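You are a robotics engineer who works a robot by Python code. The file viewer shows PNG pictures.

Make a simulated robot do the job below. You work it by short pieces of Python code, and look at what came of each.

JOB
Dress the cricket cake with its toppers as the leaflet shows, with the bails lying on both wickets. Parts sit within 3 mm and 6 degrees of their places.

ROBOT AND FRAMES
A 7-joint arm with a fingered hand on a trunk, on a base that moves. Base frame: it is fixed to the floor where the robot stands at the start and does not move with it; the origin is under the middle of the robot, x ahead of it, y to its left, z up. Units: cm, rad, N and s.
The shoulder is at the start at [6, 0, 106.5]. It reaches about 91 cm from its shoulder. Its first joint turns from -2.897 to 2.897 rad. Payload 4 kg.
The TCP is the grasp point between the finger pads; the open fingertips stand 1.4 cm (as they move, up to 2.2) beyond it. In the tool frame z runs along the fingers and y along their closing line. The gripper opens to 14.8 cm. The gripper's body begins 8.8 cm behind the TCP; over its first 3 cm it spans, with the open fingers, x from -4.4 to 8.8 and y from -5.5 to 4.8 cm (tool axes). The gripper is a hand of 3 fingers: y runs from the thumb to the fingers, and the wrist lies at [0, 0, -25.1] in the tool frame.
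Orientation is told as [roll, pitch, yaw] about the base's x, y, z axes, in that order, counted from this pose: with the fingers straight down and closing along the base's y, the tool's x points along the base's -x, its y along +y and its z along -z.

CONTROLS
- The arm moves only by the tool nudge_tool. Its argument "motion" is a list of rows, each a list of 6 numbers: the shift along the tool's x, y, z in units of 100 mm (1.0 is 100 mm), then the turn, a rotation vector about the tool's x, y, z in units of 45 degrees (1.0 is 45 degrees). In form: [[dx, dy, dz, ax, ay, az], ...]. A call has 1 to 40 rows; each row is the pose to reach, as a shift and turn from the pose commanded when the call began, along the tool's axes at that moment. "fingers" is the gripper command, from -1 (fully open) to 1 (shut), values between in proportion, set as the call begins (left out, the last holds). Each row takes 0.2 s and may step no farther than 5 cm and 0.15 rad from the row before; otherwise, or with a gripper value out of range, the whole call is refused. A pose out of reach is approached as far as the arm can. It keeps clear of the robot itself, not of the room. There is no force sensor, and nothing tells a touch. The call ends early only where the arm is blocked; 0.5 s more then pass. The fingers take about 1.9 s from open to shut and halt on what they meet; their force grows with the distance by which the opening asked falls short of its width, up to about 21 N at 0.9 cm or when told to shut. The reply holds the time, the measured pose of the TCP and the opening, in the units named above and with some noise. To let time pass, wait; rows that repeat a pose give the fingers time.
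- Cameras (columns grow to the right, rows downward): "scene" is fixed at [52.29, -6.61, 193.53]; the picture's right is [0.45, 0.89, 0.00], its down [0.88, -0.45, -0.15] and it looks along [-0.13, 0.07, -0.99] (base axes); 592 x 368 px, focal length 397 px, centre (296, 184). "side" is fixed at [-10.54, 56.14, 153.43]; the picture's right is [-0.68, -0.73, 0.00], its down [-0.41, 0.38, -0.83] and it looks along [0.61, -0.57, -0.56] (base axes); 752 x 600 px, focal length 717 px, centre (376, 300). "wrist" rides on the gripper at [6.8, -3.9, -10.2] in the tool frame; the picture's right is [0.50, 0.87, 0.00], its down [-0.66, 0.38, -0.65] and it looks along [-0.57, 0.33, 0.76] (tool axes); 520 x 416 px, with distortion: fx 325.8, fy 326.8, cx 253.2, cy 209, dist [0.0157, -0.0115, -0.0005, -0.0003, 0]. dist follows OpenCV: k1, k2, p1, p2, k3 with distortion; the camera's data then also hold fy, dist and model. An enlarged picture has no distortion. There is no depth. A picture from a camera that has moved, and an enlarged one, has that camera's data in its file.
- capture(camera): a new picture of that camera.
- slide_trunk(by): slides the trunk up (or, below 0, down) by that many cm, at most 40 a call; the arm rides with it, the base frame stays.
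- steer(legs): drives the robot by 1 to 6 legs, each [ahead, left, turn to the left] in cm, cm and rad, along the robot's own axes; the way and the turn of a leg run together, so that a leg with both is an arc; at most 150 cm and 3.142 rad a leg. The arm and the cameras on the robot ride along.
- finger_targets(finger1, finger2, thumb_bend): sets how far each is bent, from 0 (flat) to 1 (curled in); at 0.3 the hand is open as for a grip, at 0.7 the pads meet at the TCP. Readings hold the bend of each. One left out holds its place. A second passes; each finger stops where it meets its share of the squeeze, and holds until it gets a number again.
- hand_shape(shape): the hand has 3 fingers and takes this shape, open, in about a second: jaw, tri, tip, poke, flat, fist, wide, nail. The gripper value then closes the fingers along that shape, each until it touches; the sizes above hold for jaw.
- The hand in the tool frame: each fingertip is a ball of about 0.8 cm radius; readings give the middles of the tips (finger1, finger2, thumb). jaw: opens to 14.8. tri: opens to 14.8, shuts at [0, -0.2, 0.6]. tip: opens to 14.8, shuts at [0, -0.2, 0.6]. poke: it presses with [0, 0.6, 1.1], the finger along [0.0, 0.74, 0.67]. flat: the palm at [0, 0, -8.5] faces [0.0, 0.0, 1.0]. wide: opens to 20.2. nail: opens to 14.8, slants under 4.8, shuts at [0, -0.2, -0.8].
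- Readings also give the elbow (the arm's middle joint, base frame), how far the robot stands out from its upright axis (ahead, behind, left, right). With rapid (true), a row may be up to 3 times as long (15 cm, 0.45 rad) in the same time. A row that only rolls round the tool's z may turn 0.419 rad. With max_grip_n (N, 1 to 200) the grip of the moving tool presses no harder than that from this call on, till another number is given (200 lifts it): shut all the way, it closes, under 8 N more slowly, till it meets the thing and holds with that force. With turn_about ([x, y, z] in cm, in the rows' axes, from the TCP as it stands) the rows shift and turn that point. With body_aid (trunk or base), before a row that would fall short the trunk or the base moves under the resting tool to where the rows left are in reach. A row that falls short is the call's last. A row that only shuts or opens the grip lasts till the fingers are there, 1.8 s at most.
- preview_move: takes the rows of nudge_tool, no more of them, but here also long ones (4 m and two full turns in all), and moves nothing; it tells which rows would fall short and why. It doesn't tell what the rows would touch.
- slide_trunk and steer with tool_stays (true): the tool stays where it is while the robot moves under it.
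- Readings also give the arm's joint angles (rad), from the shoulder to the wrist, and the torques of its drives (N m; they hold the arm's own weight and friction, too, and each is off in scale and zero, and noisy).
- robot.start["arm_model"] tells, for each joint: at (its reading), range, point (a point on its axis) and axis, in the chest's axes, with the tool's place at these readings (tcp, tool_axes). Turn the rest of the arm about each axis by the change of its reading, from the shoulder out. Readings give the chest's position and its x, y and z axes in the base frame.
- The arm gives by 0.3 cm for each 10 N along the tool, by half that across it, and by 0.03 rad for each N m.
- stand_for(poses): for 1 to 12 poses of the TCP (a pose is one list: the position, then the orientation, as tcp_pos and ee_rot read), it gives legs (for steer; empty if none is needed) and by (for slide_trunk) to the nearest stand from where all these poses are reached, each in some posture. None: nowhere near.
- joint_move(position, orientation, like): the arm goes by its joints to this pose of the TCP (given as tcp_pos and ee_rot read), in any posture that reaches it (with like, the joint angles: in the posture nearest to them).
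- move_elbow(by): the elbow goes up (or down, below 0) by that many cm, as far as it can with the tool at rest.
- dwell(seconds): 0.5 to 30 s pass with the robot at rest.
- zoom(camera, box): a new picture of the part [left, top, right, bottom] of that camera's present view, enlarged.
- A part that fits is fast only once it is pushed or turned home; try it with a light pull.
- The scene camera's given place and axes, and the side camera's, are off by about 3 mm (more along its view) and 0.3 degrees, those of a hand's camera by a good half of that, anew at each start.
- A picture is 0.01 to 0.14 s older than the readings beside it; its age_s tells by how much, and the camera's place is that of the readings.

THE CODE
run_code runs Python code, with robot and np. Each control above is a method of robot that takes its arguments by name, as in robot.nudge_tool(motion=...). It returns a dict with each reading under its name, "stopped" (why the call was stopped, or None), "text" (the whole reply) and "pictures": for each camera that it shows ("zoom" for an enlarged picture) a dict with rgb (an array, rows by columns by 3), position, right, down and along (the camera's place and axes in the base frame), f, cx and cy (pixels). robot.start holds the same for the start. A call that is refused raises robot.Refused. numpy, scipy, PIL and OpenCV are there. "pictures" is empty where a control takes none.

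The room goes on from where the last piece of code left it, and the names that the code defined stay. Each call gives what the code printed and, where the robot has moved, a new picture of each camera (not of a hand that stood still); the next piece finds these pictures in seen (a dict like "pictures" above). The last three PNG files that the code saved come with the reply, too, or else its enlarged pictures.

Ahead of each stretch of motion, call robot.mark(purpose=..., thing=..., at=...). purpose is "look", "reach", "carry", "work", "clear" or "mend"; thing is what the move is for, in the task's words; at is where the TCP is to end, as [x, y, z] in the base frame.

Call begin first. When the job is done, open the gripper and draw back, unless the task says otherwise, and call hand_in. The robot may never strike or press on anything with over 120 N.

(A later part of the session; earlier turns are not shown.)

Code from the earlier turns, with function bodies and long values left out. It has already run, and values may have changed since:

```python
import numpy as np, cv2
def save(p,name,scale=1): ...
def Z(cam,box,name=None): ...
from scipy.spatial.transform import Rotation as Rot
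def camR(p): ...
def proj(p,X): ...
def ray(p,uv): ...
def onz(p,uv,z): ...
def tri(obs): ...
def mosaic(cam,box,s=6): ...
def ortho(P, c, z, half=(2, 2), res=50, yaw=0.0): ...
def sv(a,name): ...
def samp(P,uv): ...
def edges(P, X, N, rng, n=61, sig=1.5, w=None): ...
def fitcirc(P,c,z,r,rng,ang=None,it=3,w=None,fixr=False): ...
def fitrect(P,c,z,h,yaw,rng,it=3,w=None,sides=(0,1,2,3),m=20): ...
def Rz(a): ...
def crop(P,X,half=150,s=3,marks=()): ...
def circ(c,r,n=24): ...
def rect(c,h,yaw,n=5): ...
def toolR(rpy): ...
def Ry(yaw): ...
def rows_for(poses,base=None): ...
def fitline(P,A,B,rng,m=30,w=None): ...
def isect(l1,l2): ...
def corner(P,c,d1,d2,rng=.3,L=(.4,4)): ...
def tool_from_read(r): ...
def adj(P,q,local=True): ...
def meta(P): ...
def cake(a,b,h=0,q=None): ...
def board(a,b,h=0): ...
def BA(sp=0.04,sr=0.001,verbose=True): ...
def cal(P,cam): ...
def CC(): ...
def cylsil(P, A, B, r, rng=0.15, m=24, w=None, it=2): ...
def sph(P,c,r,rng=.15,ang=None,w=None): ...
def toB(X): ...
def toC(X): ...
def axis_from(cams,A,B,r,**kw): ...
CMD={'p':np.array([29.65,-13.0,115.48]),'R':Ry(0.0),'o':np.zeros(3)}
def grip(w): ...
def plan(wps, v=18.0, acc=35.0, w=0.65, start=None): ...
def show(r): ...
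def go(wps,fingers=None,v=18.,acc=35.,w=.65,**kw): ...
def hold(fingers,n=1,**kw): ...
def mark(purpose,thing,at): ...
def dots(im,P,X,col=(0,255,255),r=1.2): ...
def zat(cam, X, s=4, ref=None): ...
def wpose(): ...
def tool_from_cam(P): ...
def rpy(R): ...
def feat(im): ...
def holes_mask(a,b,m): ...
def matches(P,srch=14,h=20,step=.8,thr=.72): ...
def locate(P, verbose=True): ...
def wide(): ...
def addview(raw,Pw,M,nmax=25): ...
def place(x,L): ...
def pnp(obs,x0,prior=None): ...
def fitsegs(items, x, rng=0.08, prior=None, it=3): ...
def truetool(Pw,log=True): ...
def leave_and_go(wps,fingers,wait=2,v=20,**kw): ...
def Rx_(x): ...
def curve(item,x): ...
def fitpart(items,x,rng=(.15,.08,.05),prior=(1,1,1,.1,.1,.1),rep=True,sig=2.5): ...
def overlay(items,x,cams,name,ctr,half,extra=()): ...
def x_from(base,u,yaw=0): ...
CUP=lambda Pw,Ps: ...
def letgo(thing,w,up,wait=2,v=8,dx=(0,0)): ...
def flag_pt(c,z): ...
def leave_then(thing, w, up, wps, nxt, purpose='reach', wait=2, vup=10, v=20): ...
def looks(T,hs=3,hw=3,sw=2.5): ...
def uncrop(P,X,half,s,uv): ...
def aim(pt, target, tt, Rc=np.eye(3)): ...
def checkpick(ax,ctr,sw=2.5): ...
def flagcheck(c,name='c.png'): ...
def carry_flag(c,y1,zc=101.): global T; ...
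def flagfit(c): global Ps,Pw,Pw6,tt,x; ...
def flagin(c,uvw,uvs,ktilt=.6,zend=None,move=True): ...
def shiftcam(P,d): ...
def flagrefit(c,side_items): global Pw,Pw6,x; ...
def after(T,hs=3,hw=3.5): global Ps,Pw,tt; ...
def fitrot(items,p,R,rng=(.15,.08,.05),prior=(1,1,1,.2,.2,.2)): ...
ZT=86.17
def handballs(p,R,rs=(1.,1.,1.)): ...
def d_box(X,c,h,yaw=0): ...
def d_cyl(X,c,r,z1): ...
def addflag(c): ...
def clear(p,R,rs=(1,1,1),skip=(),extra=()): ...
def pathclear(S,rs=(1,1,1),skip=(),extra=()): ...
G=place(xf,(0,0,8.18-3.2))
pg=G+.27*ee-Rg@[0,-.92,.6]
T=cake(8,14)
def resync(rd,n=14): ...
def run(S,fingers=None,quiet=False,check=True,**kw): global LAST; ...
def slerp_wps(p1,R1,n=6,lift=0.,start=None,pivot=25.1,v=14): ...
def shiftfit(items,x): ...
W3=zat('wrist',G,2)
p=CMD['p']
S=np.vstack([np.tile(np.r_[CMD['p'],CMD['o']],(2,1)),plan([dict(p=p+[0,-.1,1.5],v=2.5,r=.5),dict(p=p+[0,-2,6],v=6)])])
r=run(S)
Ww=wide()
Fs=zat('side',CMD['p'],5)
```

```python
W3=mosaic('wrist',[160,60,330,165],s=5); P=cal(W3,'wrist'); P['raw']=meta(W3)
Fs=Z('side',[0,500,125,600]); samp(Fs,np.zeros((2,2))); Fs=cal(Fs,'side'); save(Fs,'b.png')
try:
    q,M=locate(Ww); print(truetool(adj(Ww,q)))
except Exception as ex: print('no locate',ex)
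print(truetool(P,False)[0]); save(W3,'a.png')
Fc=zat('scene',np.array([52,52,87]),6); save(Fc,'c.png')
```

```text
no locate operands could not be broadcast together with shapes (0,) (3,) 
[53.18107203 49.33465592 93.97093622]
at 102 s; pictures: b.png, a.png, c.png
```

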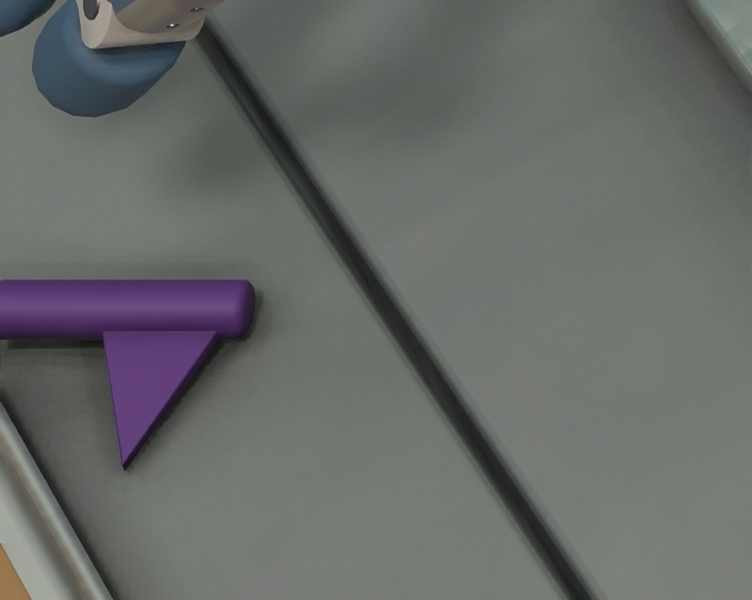

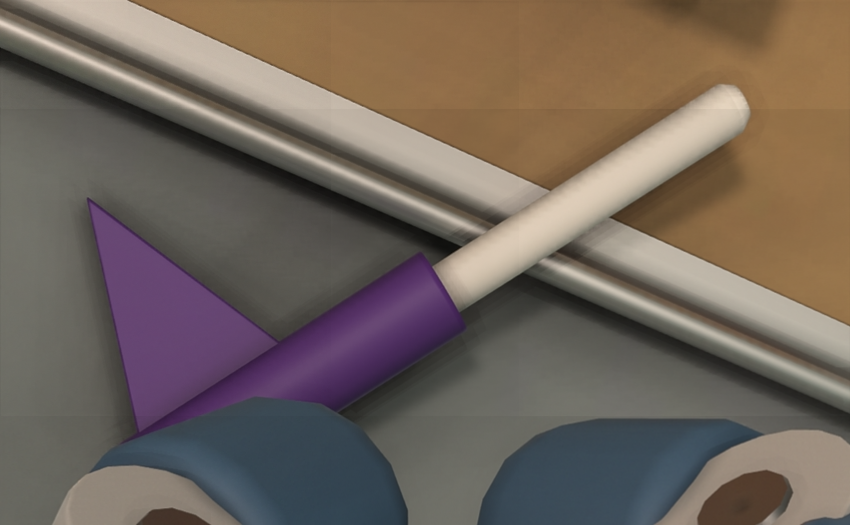

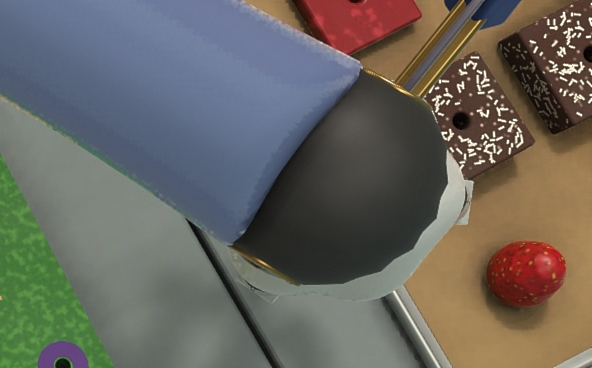

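```python
hd=onz(Fs,(250,309),86.65); pt=onz(Fs,(124,467),86.33); print(hd,pt,'wrist pennant',onz(P,(89,199),86.4),'wrist pin end',onz(P,(734,104),87.75),'sleeve end',onz(P,(443,291),87.2))
se=onz(Fs,(0,310),87.2); dd=se-hd; dd[2]=0; dd/=np.linalg.norm(dd); L=(53.4-hd[1])/dd[1]; inc=np.arctan((87.41-86.63)/L); print(dd,L,np.degrees(inc))
dd=dd*np.cos(inc)+np.array([0,0,np.sin(inc)]); u=-dd; nn=pt-hd; nn-=u*(nn@u); nn/=np.linalg.norm(nn)
R=np.c_[np.cross(-nn,u),-nn,u]; xf=np.r_[hd-8.12*u,Rot.from_matrix(R).as_euler('xyz')]
print('pennant tip model',place(xf,(0,-2.96,6.79)))
items=[(P,'cyl',.3,3.5,.3),(P,'cyl',4.1,5.3,.51),(P,'arc',3.9,.5,-60,60),(P,'seg',(.14,-.7,7.85),(.14,-2.8,6.85)),(P,'seg',(.14,-.7,5.75),(.14,-2.8,6.72))]
x2=fitrot(items,xf[:3],Rx_(xf),rng=(.3,.15,.08,.05),prior=(.15,.15,.1,.003,.003,.02)); print('seen shift',(x2[:3]-xf[:3]).round(3),(place(x2,(0,0,5.2))-place(xf,(0,0,5.2))).round(3),Rx_(x2)[:,2],Rx_(xf)[:,2])
mk=lambda x:[place(x,circ((0,0,z),r,10)) for z,r in[(0,.3),(3.88,.5),(8.18,.35)]]+[place(x,[(s*.14,y,z) for s in(-1,1) for y,z in[(-.5,7.9),(-2.96,6.79),(-.5,5.7)]])]
im=np.asarray(P['rgb']).copy()
for m in mk(x2): dots(im,P,m)
sv(im,'a.png'); im=np.asarray(Fs['rgb']).copy()
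for m in mk(xf): dots(im,Fs,m)
sv(im,'b.png')
dd=-Rx_(xf)[:,2]; ll=np.cross(dd,[0,0,1]); ll/=np.linalg.norm(ll); ee=np.cross(ll,dd)
for ph_ in (8,10,12):
    phi=np.radians(ph_); tz=-ee*np.cos(phi)+dd*np.sin(phi); Rg=np.c_[np.cross(ll,tz),ll,tz]
    G=place(xf,(0,0,8.18-3.1)); pg=G+.02*ee-Rg@[0,-1.0,.6]; og=rpy(Rg); print(ph_,'grasp',pg.round(2),og.round(3),clear(pg,Rg,(.8,.8,3)),'wrist dist',np.linalg.norm(pg-25.1*tz-[6,0,106.5]))
    Rf_t=Rg.T@Rx_(xf); pf_t=Rg.T@(xf[:3]-pg)+[0,.3,0]
    for hdeg in(-45,-52):
        Ri=toolR([0,-(np.pi/2-phi),np.radians(hdeg)]); pi_=T+[0,0,-1.3]-Ri@pf_t
        print('  ',hdeg,pi_.round(2),clear(pi_,Ri,(.8,.8,1.7)),np.linalg.norm(pi_-25.1*Ri[:,2]-[6,0,106.5]).round(1),robot.preview_move(motion=rows_for([(pg+[0,0,3],Rg),(pg,Rg),(pg+[-3,-6,14],Rg),(pi_+[0,0,6],Ri),(pi_,Ri)]))['text'].split('\nfingertips')[0])
```

```text
[50.96110129 49.19784473 86.65      ] [49.4885199  52.10477264 86.33      ] wrist pennant [49.44738006 51.98664341 86.4       ] wrist pin end [55.7693479  55.59713253 87.75      ] sleeve end [53.45841855 52.48270544 87.2       ]
[0.60086574 0.79934996 0.        ] 5.25696562752206 8.439662851484737
pennant tip model [49.46950956 52.06143035 86.32514382]
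res [0.004, 0.006, 0.0, 0.037, 0.036]
seen shift [-0.025 -0.042 -0.024] [-0.005 -0.057 -0.025] [-0.59051921 -0.79350867 -0.14707498] [-0.59435895 -0.79069378 -0.14676781]
8 grasp [53.46 50.86 87.69] [ 0.     0.287 -2.215] {'table': (-0.05, 'f20'), 'rim': (-0.46, 'th0'), 'traycakes': (2.97, 'th1.25')} wrist dist 62.731125151658496
   -45 [54.47 36.95 96.05] {'table': (1.75, 'cam'), 'cake': (0.76, 'f11'), 'cakeboard': (1.32, 'cam')} 63.1 would fall short: row 4 (row 4: the arm is stretched; short by 5.4 cm and 1.309 rad; another posture of the arm reaches the last pose; with body_aid the robot looks for a place from which the rows are in reach)
   -52 [54.58 36.94 96.05] {'table': (1.75, 'cam'), 'cake': (0.76, 'f11'), 'cakeboard': (2.19, 'cam')} 66.0 would fall short: row 4, 5 (row 4: the arm is stretched; short by 6.1 cm and 1.431 rad; another posture of the arm reaches the last pose; with body_aid the robot looks for a place from which the rows are in reach)
10 grasp [53.45 50.85 87.69] [ 0.     0.322 -2.215] {'table': (-0.07, 'f20'), 'rim': (-0.46, 'th0')} wrist dist 61.86211693859495
   -45 [54.47 36.95 96.07] {'table': (2.19, 'cam'), 'cake': (0.85, 'f11'), 'cakeboard': (1.76, 'cam')} 62.9 would fall short: row 4 (row 4: the arm is stretched; short by 4.6 cm and 1.117 rad; another posture of the arm reaches the last pose; with body_aid the robot looks for a place from which the rows are in reach)
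   -52 [54.59 36.94 96.07] {'table': (2.19, 'cam'), 'cake': (0.85, 'f11'), 'cakeboard': (2.6, 'cam')} 65.8 would fall short: row 4, 5 (row 4: the arm is stretched; short by 5.7 cm and 1.326 rad; another posture of the arm reaches the last pose; with body_aid the robot looks for a place from which the rows are in reach)
12 grasp [53.44 50.83 87.68] [ 0.     0.357 -2.215] {'table': (-0.1, 'f20'), 'rim': (-0.46, 'th0')} wrist dist 61.00142728477146
   -45 [54.48 36.95 96.09] {'table': (2.64, 'cam'), 'cake': (0.94, 'f11'), 'cakeboard': (2.21, 'cam')} 62.8 every row is in reach
   -52 [54.59 36.93 96.09] {'table': (2.64, 'cam'), 'cake': (0.94, 'f11')} 65.7 would fall short: row 4, 5 (row 4: the arm is stretched; short by 5.3 cm and 1.239 rad; another posture of the arm reaches the last pose; with body_aid the robot looks for a place from which the rows are in reach)
at 102 s; pictures: scene, wrist, side, a.png, b.png
```

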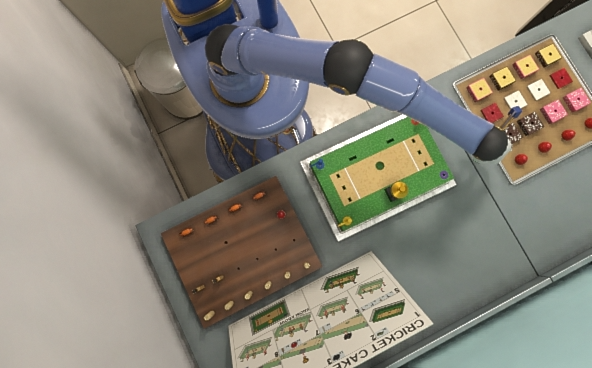

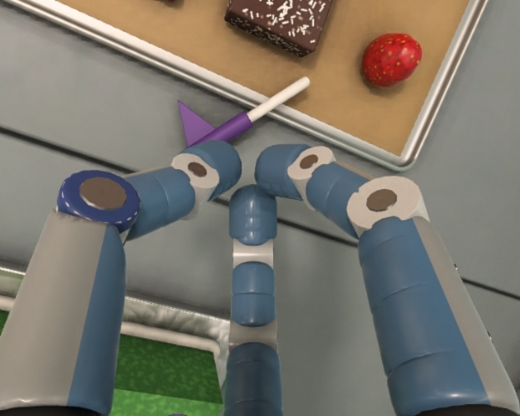

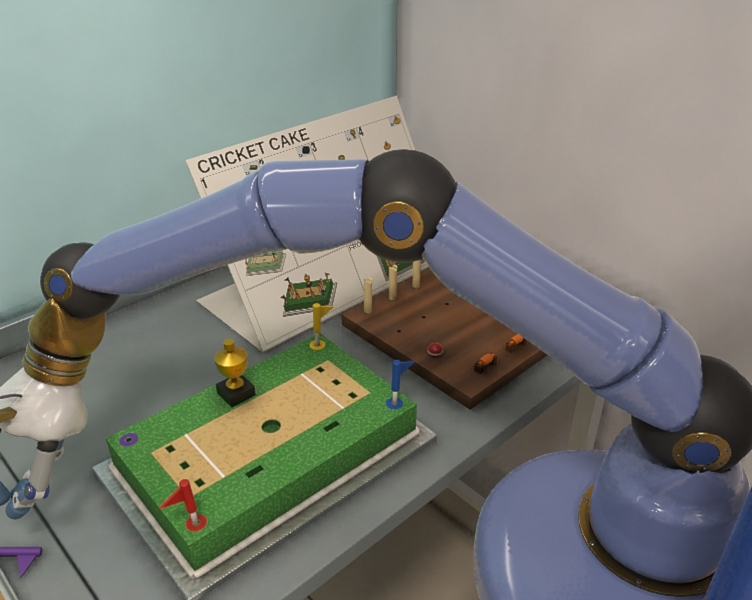

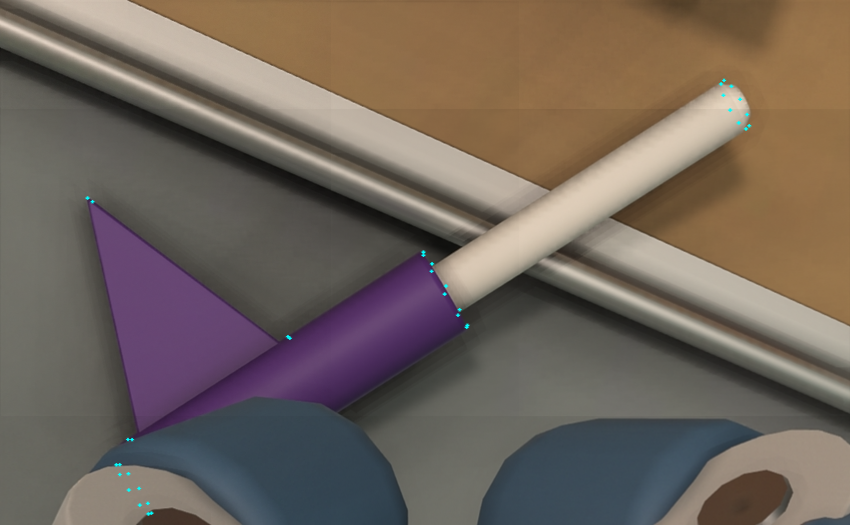

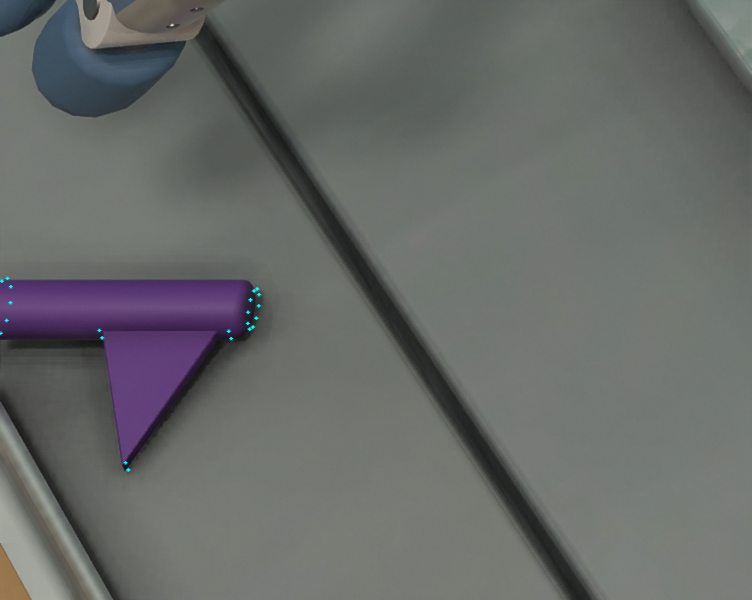

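```python
phi=np.radians(9); tz=-ee*np.cos(phi)+dd*np.sin(phi); Rg=np.c_[np.cross(ll,tz),ll,tz]; og=rpy(Rg)
G=place(xf,(0,0,8.18-3.1))
ps=G+.38*ee-Rg@[0,-1.37,.6]; print('scoop start',ps.round(2),clear(ps,Rg,(.8,.8,2.7)))
pg=G+1.0*ll-Rg@[0,-1.37,.6]; pg[2]+=ZT+.76-(pg+Rg@[-.7,.4,.6])[2]; print('grasp',pg.round(2),clear(pg,Rg,(.8,.8,2.7)),'tips',[(pg+Rg@t).round(2) for t in([.7,.4,.6],[-.7,.4,.6],[0,-2.7,.6])])
mark('mend','purple flag',pg)
r=robot.finger_targets(finger1=.70,finger2=.70,thumb_bend=.60)
OFF=np.array([0,-.15,.06])
wps=slerp_wps(ps+OFF+[0,0,3.2],Rg,n=3); wps.append(dict(p=ps+OFF+[0,0,1.5],o=wps[-1]['o'],v=5))
S=plan(wps,v=10); print(pathclear(S,(.8,.8,2.7))); r=run(S)
W3=mosaic('wrist',[150,50,330,240],s=5); P=cal(W3,'wrist'); P['raw']=meta(W3)
items=[(P,'cyl',.3,3.5,.3),(P,'cyl',4.1,5.3,.51),(P,'arc',3.9,.5,-60,60),(P,'arc',-.05,.26,-40,40),(P,'arc',7.95,.47,-50,50)]
x2=fitrot(items,xf[:3],Rx_(xf),rng=(.3,.15,.08,.05),prior=(.15,.15,.1,.003,.003,.01)); sh=place(x2,(0,0,5.1))-place(xf,(0,0,5.1))
p_,R_=truetool(P,False); print('shift',sh.round(3),'tool',p_.round(3),'corrected',(p_-sh).round(3),'wanted',(ps+[0,0,1.5]).round(3))
im=np.asarray(P['rgb']).copy()
for m in mk(x2): dots(im,P,m)
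sv(im,'a.png'); Z('side',[0,490,125,590],'b.png')
```

```text
scoop start [53.72 50.59 88.04] {'table': (0.29, 'f20'), 'rim': (0.11, 'th0')}
grasp [54.55 50.03 87.71] {'table': (-0.04, 'f20'), 'rim': (0.44, 'th0.25')} tips [array([55.38, 50.47, 87.35]), array([54.58, 49.4 , 86.93]), array([52.5 , 51.8 , 87.14])]
{'rim': (1.42, 'th0', 7.0), 'table': (1.85, 'f20', 7.0)}
{'stopped': None, 'clock': 104.7, 'tcp_pos': [53.74, 50.53, 89.43], 'ee_rot': [0.003, 0.303, -2.212], 'finger_gap': 1.61, 'bend': [0.7, 0.7, 0.6], 'fingertips': [[0.85, 0.37, 0.57], [-0.78, 0.43, 0.64], [-0.02, -2.6, 0.59]]}
  q [-0.888, 1.016, -0.199, 0.92, 0.253, 0.923, 1.326] tau [-0.23, -22.26, -1.34, -8.46, 0.15, -0.45, -0.02] chest [-0.04, 0.06, 106.53]
  cmd [53.722 50.44  89.604] [ 0.      0.3044 -2.2154]
res [0.024, 0.021, 0.037, 0.001, 0.004]
shift [0.074 0.407 1.109] tool [53.785 50.596 89.532] corrected [53.71  50.189 88.422] wanted [53.722 50.59  89.544]
at 105 s; pictures: scene, wrist, side, a.png, b.png
```

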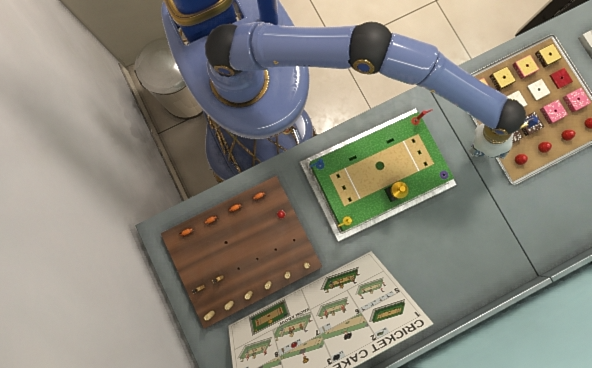

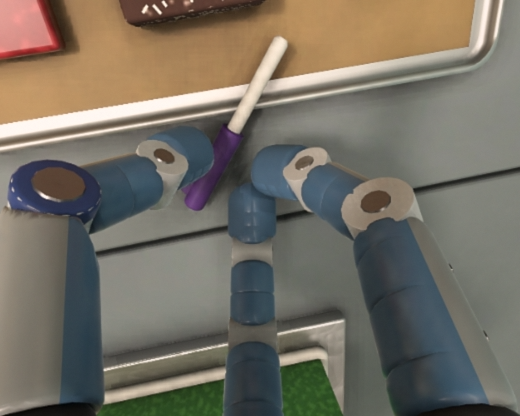

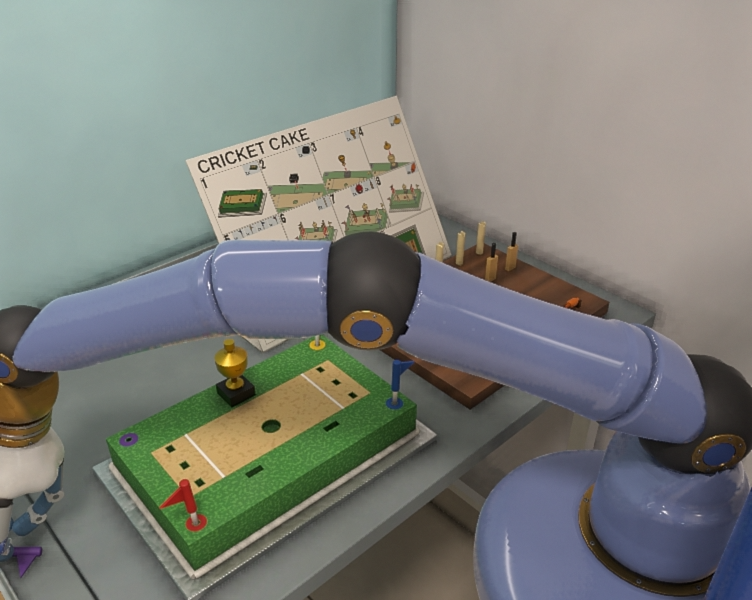

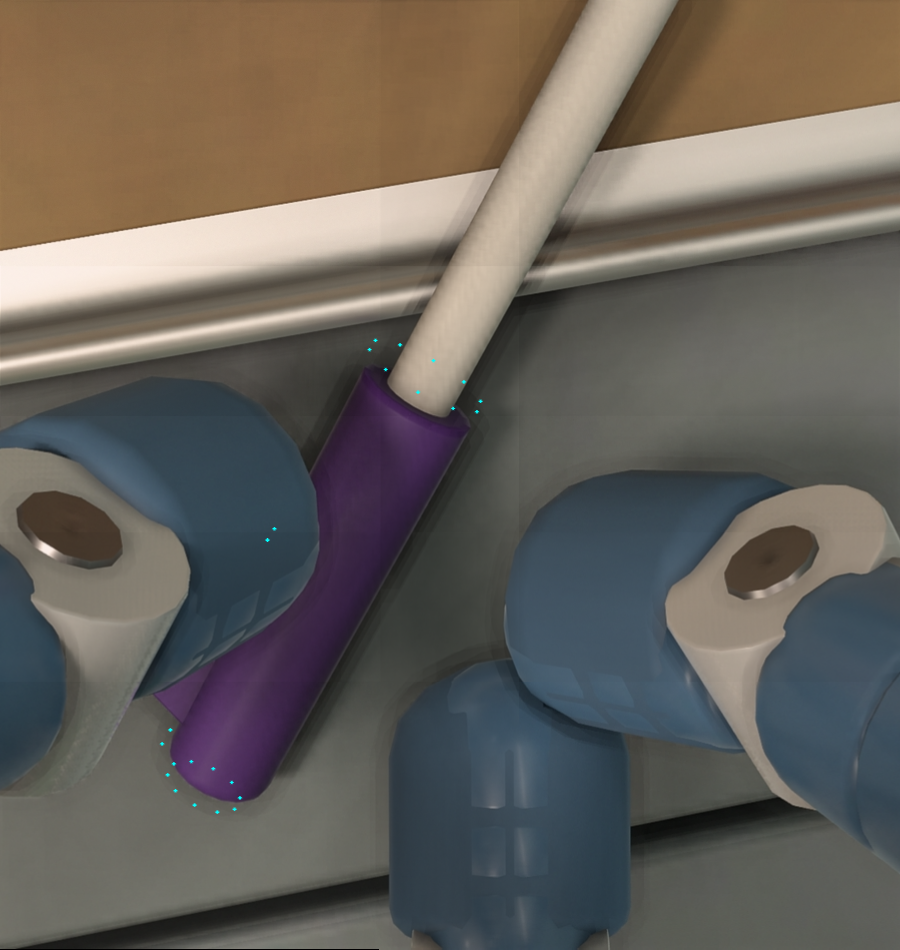

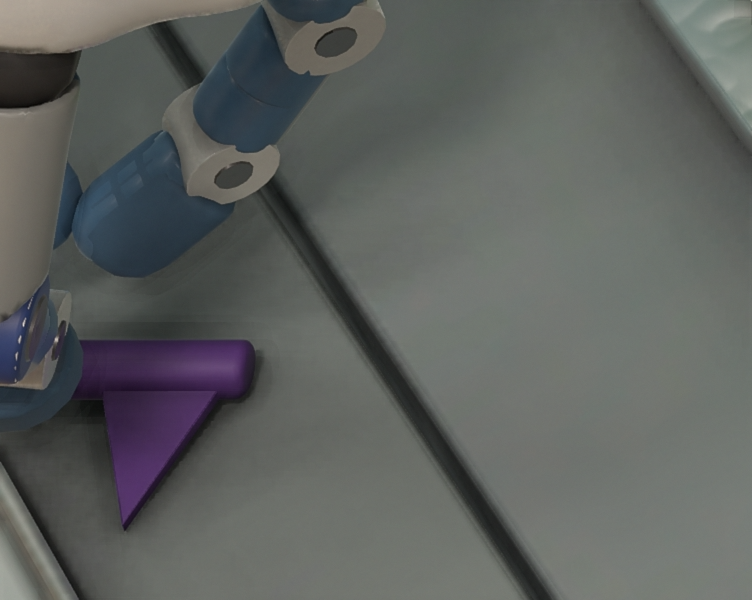

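```python
W3=mosaic('wrist',[160,20,320,225],s=4); P=cal(W3,'wrist'); P['raw']=meta(W3)
items=[(P,'cyl',.3,3.0,.3),(P,'cyl',4.2,7.5,.51,(-1,)),(P,'cyl',4.2,4.8,.51,(1,)),(P,'arc',3.9,.3,-60,60)]
x2=fitrot(items,xf[:3],Rx_(xf),rng=(.12,.08,.05),prior=(.15,.15,.002,.001,.001,.01)); sh=place(x2,(0,0,5.1))-place(xf,(0,0,5.1))
print('shift',sh.round(3),'corrected',(p_-sh).round(3),'wanted',(ps+[0,0,1.5]).round(3))
im=np.asarray(P['rgb']).copy()
for m in mk(x2): dots(im,P,m)
for i in items: dots(im,P,curve(i,x2)[2],(255,255,0),.8)
for t in LAST['fingertips']:
    X=p_+R_@np.array(t); uv=proj(P,X); cv2.circle(im,(int(uv[0]),int(uv[1])),int(0.8*P['f']/np.linalg.norm(X-P['position'])),(255,0,0),1)
sv(im,'a.png')
Fs=zat('side',G,6); im=np.asarray(Fs['rgb']).copy()
for t in LAST['fingertips']:
    X=p_-sh+R_@np.array(t); uv=proj(Fs,X); cv2.circle(im,(int(uv[0]),int(uv[1])),int(0.8*Fs['f']/np.linalg.norm(X-Fs['position'])),(255,0,0),1)
sv(im,'b.png')
```

```text
res [0.002, 0.016, 0.007, 0.001]
shift [0.064 0.018 0.001] corrected [53.721 50.578 89.531] wanted [53.722 50.59  89.544]
at 105 s; pictures: a.png, b.png
```

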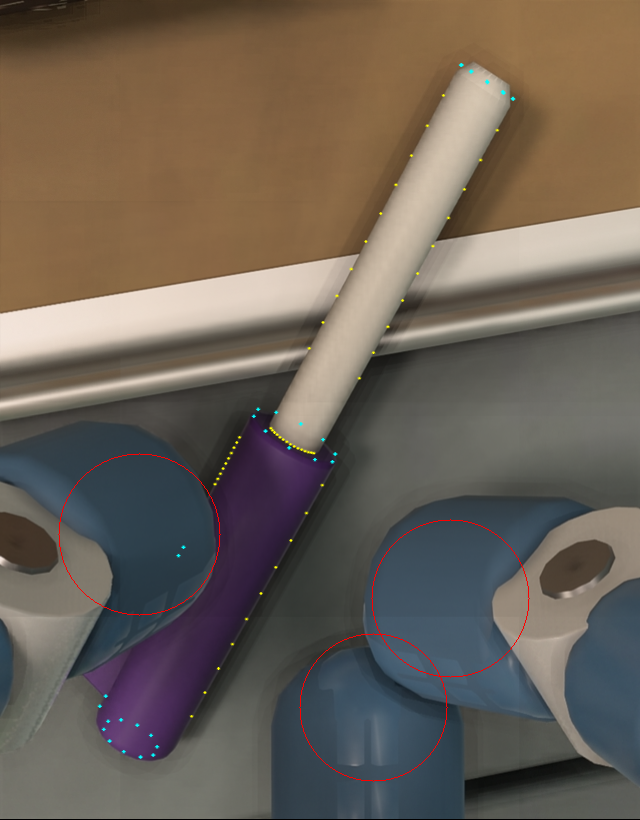

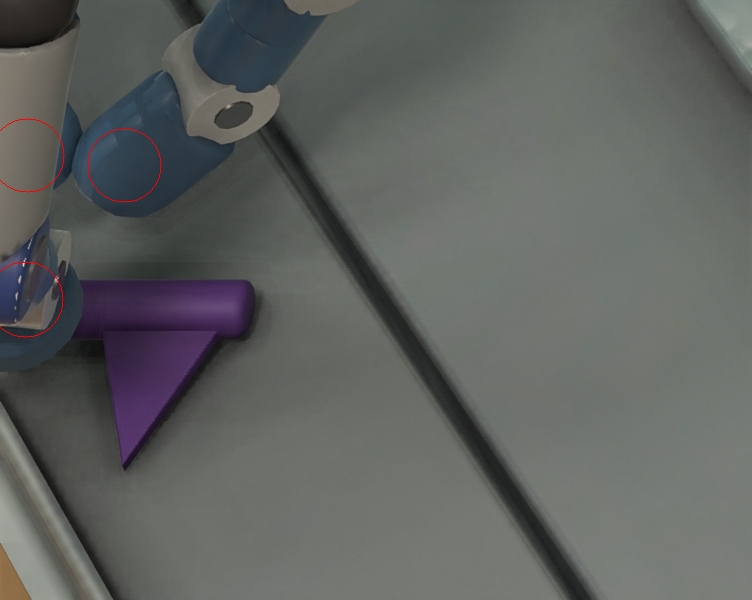

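```python
r=go([dict(p=ps+OFF,r=.15,v=2),dict(p=ps+OFF+.55*ll+[0,0,-.12],r=.2,v=1.5),dict(p=pg+OFF,v=1.2)])
W3=mosaic('wrist',[160,20,320,255],s=3); save(W3,'a.png',1.3); Z('side',[0,490,125,590],'b.png')
```

```text
{'stopped': None, 'clock': 106.6, 'tcp_pos': [54.6, 50.1, 87.68], 'ee_rot': [0.003, 0.303, -2.212], 'finger_gap': 1.61, 'bend': [0.7, 0.7, 0.6], 'fingertips': [[0.85, 0.37, 0.57], [-0.78, 0.43, 0.64], [-0.02, -2.6, 0.59]]}
  q [-0.867, 1.047, -0.19, 0.915, 0.258, 0.897, 1.304] tau [-0.01, -22.0, -1.22, -8.5, 0.15, -0.42, -0.01] chest [-0.04, 0.06, 106.53]
  cmd [54.554 49.884 87.772] [ 0.      0.3044 -2.2154]
at 107 s; pictures: scene, wrist, side, a.png, b.png
```

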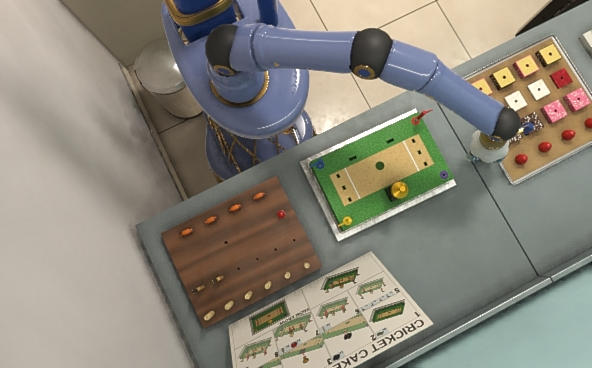

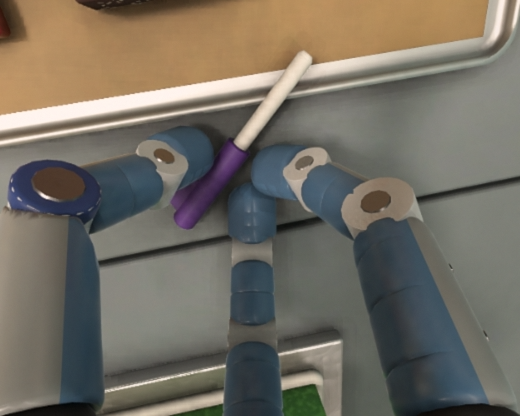

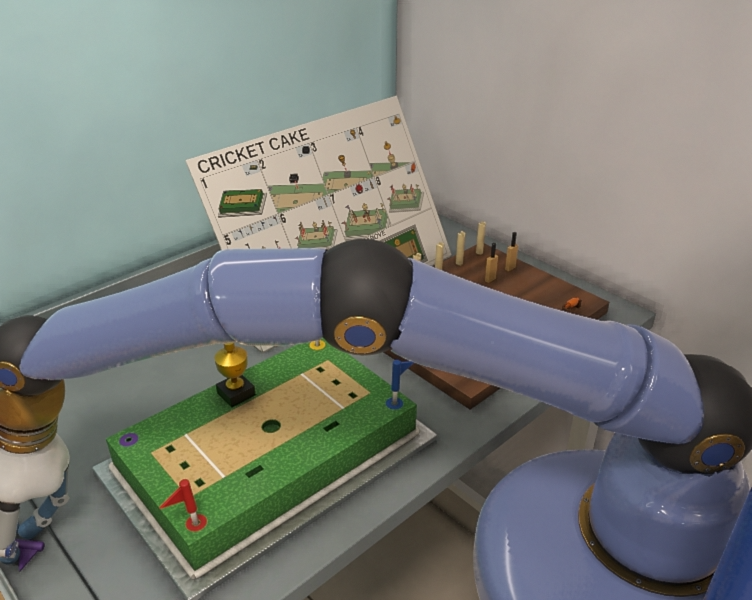

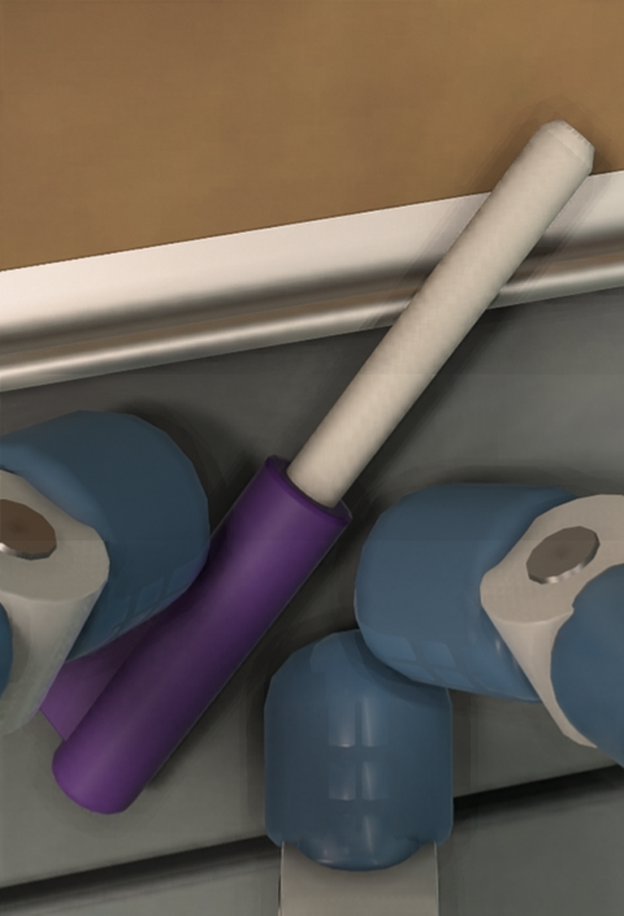

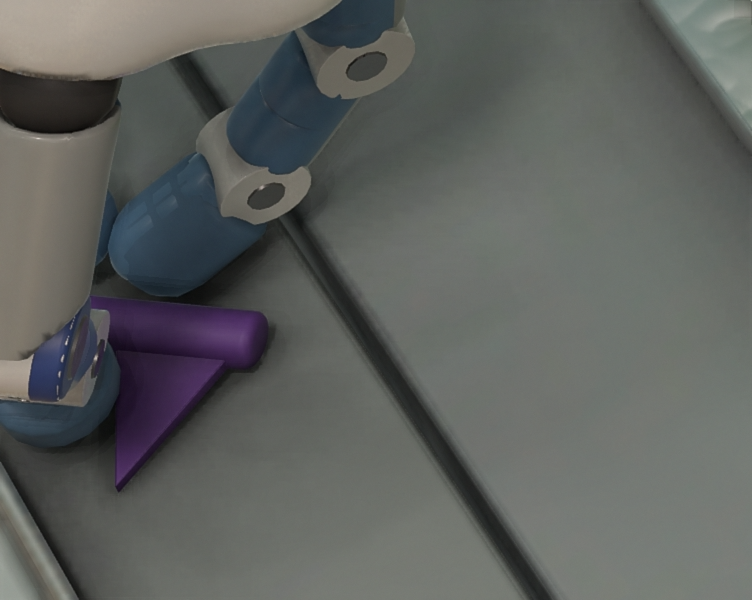

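```python
P=cal(W3,'wrist'); P['raw']=meta(W3); Fs=zat('side',G,6)
hd=onz(Fs,(262,341),86.65); pt=onz(Fs,(118,489),86.33); se=onz(Fs,(92,325),87.0); dd=se-hd; dd[2]=0; dd/=np.linalg.norm(dd); L=(53.4-hd[1])/dd[1]; inc=np.arctan((87.41-86.63)/L); print(hd,dd,L,np.degrees(inc))
dd=dd*np.cos(inc)+np.array([0,0,np.sin(inc)]); u=-dd; nn=pt-hd; nn-=u*(nn@u); nn/=np.linalg.norm(nn)
R=np.c_[np.cross(-nn,u),-nn,u]; xf=np.r_[hd-8.12*u,Rot.from_matrix(R).as_euler('xyz')]
items=[(P,'cyl',.3,3.0,.3),(P,'cyl',4.2,7.5,.51,(-1,)),(P,'cyl',4.2,4.8,.51,(1,)),(P,'arc',3.9,.3,-60,60)]
x2=fitrot(items,xf[:3],Rx_(xf),rng=(.2,.12,.08,.05),prior=(.15,.15,.002,.001,.001,.02)); sh=place(x2,(0,0,5.1))-place(xf,(0,0,5.1)); print('shift',sh.round(3))
p_,R_=truetool(P,False); print(p_)
dd=-Rx_(x2)[:,2]; ll=np.cross(dd,[0,0,1]); ll/=np.linalg.norm(ll); ee=np.cross(ll,dd); H=place(x2,(0,0,8.18))
for n,t in zip(('f1','f2','th'),([.75,.4,.6],[-.75,.4,.6],[0,-2.6,.6])):
    X=p_+R_@np.array(t); print(n,'s',((X-H)@dd).round(2),'lat',((X-H)@ll).round(2),'up',((X-H)@ee).round(2),'over table',(X[2]-ZT).round(2))
im=np.asarray(P['rgb']).copy()
for m in mk(x2): dots(im,P,m)
sv(im,'a.png'); im=np.asarray(Fs['rgb']).copy()
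for m in mk(xf): dots(im,Fs,m)
sv(im,'b.png')
```

```text
[50.13299891 49.30812709 86.65      ] [0.69857222 0.71553955 0.        ] 5.718583854949584 7.767065508069402
res [0.019, 0.008, 0.018, 0.01]
shift [ 0.316  0.154 -0.   ]
[54.67314385 50.11232777 87.61198032]
f1 s 4.51 lat 2.82 up 0.01 over table 1.1
f2 s 3.05 lat 3.04 up -0.24 over table 0.65
th s 3.33 lat -0.04 up -0.06 over table 0.86
at 107 s; pictures: a.png, b.png
```

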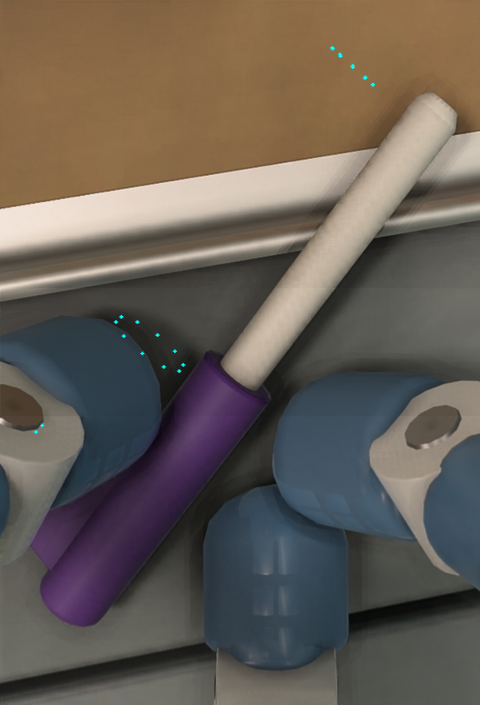

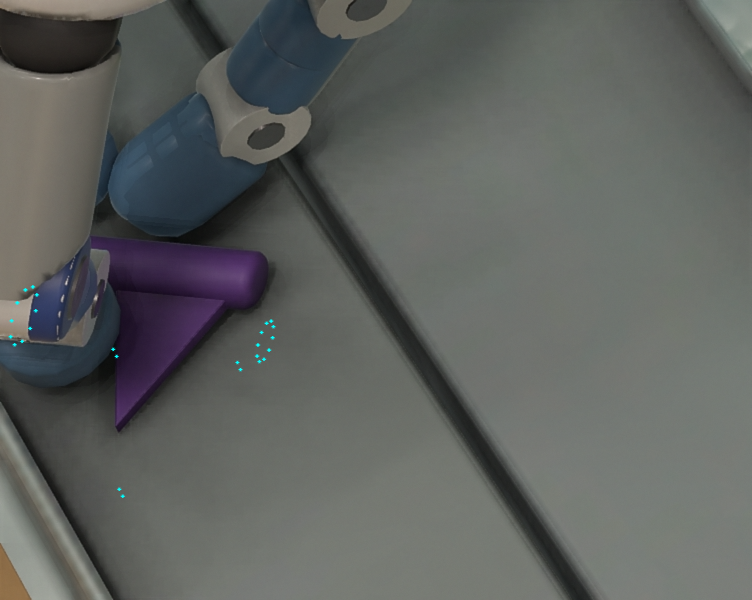

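```python
hd=onz(Fs,(262,281),86.65); pt=onz(Fs,(118,429),86.33); se=onz(Fs,(92,265),87.0); dd=se-hd; dd[2]=0; dd/=np.linalg.norm(dd); L=(53.4-hd[1])/dd[1]; inc=np.arctan((87.41-86.63)/L); print(hd,dd,L,np.degrees(inc))
dd=dd*np.cos(inc)+np.array([0,0,np.sin(inc)]); u=-dd; nn=pt-hd; nn-=u*(nn@u); nn/=np.linalg.norm(nn)
R=np.c_[np.cross(-nn,u),-nn,u]; xf=np.r_[hd-8.12*u,Rot.from_matrix(R).as_euler('xyz')]
x2=fitrot(items,xf[:3],Rx_(xf),rng=(.2,.12,.08,.05),prior=(.15,.15,.002,.001,.001,.02)); sh=place(x2,(0,0,5.1))-place(xf,(0,0,5.1)); print('shift',sh.round(3))
dd=-Rx_(x2)[:,2]; ll=np.cross(dd,[0,0,1]); ll/=np.linalg.norm(ll); ee=np.cross(ll,dd); H=place(x2,(0,0,8.18))
for n,t in zip(('f1','f2','th'),([.75,.4,.6],[-.75,.4,.6],[0,-2.6,.6])):
    X=p_+R_@np.array(t); print(n,'s',((X-H)@dd).round(2),'lat',((X-H)@ll).round(2),'up',((X-H)@ee).round(2),'over table',(X[2]-ZT).round(2))
im=np.asarray(P['rgb']).copy()
for m in mk(x2): dots(im,P,m)
sv(im,'a.png'); im=np.asarray(Fs['rgb']).copy()
for m in mk(xf): dots(im,Fs,m)
sv(im,'b.png')
```

```text
[51.41486429 48.7965876  86.65      ] [0.6989084  0.71521119 0.        ] 6.436437842729779 6.909698140109405
res [0.006, 0.005, 0.008, 0.001]
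shift [0.093 0.053 0.001]
f1 s 4.16 lat 1.66 up 0.12 over table 1.1
f2 s 2.7 lat 1.85 up -0.15 over table 0.65
th s 3.04 lat -1.22 up 0.02 over table 0.86
at 107 s; pictures: a.png, b.png
```

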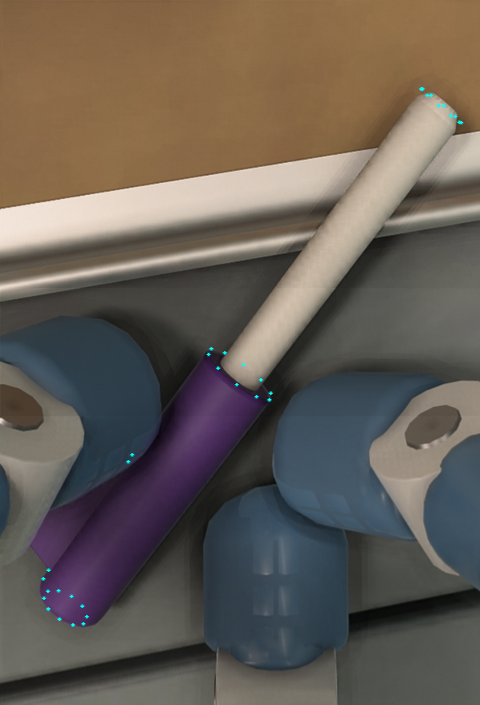

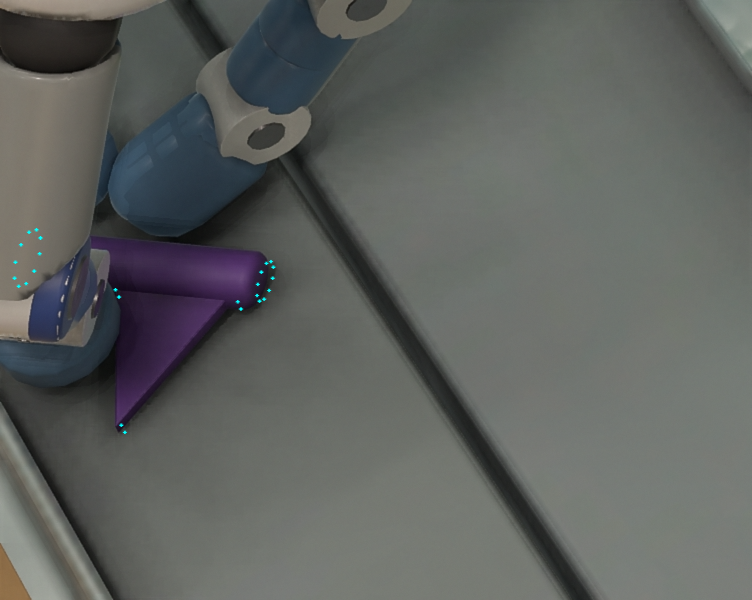

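```python
th=p_+R_@np.array([0,-2.6,.6]); Rc=Rz(np.radians(-7.4))
p1,o1=aim(th,th+[0,0,-.04],(p_,R_),Rc); print(p1,o1)
r=go([dict(p=p1,o=o1,v=1.5)],w=.3)
r=robot.finger_targets(thumb_bend=.695); show(r)
r=robot.dwell(seconds=1.0); show(r)
W3=mosaic('wrist',[160,20,320,255],s=3); save(W3,'a.png',1.3); Z('side',[0,490,125,590],'b.png')
```

```text
[54.31920758 49.64352546 87.73221076] [ 0.          0.30437954 -2.34453442]
{'stopped': None, 'clock': 107.6, 'tcp_pos': [54.36, 49.61, 87.66], 'ee_rot': [0.002, 0.305, -2.347], 'finger_gap': 1.61, 'bend': [0.69, 0.7, 0.6], 'fingertips': [[0.85, 0.37, 0.57], [-0.67, 0.33, 0.58], [-0.02, -2.6, 0.59]]}
  q [-0.908, 1.033, -0.243, 0.953, 0.264, 0.874, 1.45] tau [-0.46, -21.57, -2.02, -7.8, 0.03, -0.33, 0.04] chest [-0.05, 0.05, 106.53]
  cmd [54.319 49.644 87.732] [ 0.      0.3044 -2.3445]
{'stopped': None, 'clock': 108.9, 'tcp_pos': [54.34, 49.61, 87.8], 'ee_rot': [0.0, 0.305, -2.346], 'finger_gap': 0.76, 'bend': [0.69, 0.69, 0.68], 'fingertips': [[0.67, 0.64, 0.7], [-0.81, 0.66, 0.72], [-0.01, -1.61, 0.81]]}
  q [-0.908, 1.031, -0.241, 0.951, 0.264, 0.878, 1.45] tau [0.21, -19.61, -2.64, -7.09, -0.24, -0.28, 0.04] chest [-0.07, 0.05, 106.53]
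  cmd [54.319 49.644 87.732] [ 0.      0.3044 -2.3445]
{'stopped': None, 'clock': 109.9, 'tcp_pos': [54.36, 49.59, 87.75], 'ee_rot': [0.002, 0.305, -2.346], 'finger_gap': 0.62, 'bend': [0.7, 0.69, 0.68], 'fingertips': [[0.71, 0.61, 0.57], [-0.65, 0.59, 0.58], [0.03, -1.49, 0.67]]}
  q [-0.909, 1.033, -0.243, 0.951, 0.262, 0.878, 1.45] tau [0.12, -20.86, -1.84, -7.28, 0.02, -0.22, 0.02] chest [-0.06, 0.05, 106.53]
  cmd [54.319 49.644 87.732] [ 0.      0.3044 -2.3445]
at 110 s; pictures: scene, wrist, side, a.png, b.png
```

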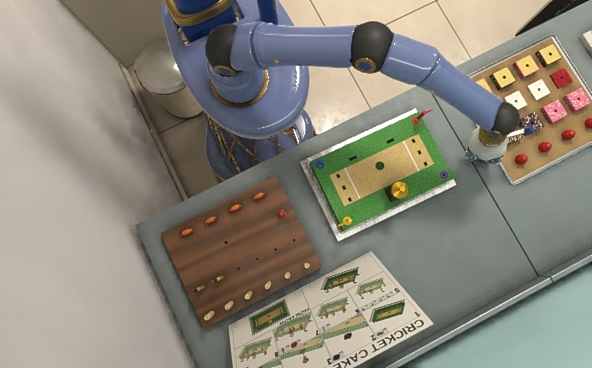

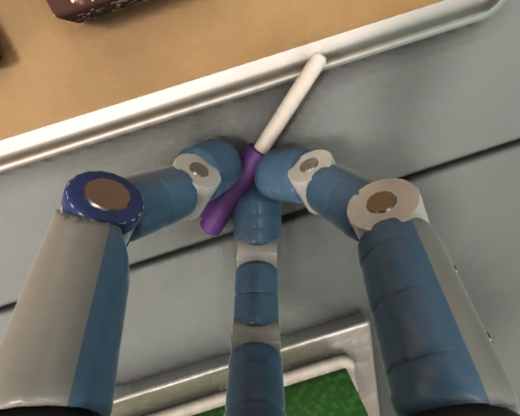

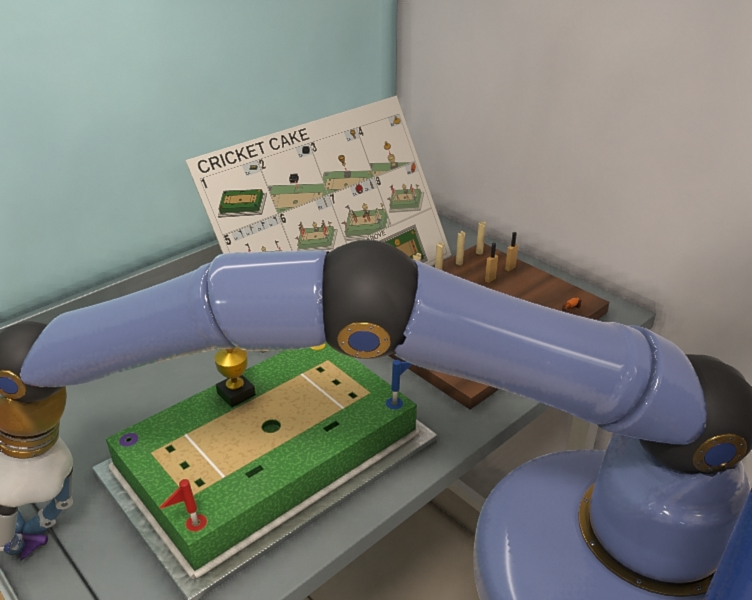

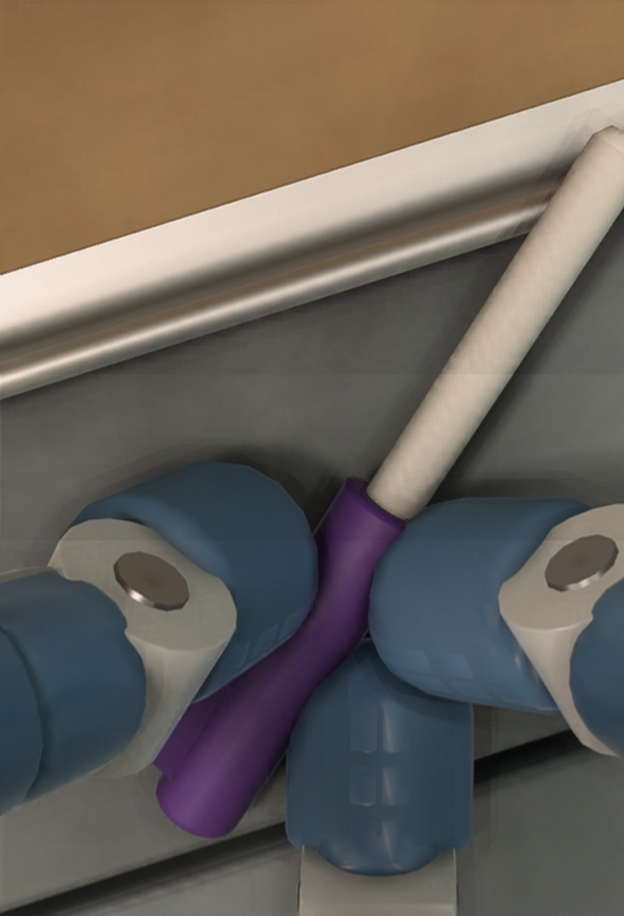

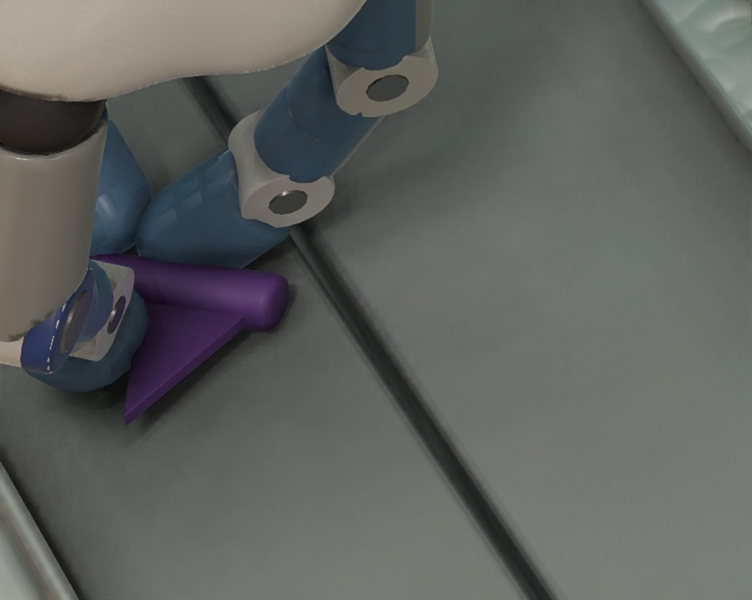

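```python
p=CMD['p']; mark('mend','purple flag',p+[-2,-2,7])
r=go([dict(p=p+[0,-.1,1.5],v=2.5,r=.5),dict(p=p+[-2,-2,7],v=6)])
Ww=wide(); save(Ww,'a.png',2); Fs=zat('side',CMD['p'],5); save(Fs,'b.png')
```

```text
{'stopped': None, 'clock': 112.1, 'tcp_pos': [52.38, 47.63, 94.66], 'ee_rot': [0.003, 0.304, -2.345], 'finger_gap': 0.6, 'bend': [0.7, 0.69, 0.68], 'fingertips': [[0.71, 0.61, 0.57], [-0.7, 0.73, 0.56], [0.03, -1.49, 0.67]]}
  q [-0.934, 0.846, -0.258, 1.091, 0.243, 0.925, 1.447] tau [-0.31, -20.13, -2.02, -8.72, 0.03, -0.36, 0.03] chest [-0.05, 0.05, 106.53]
  cmd [52.319 47.644 94.732] [ 0.      0.3044 -2.3445]
at 112 s; pictures: scene, wrist, side, a.png, b.png
```

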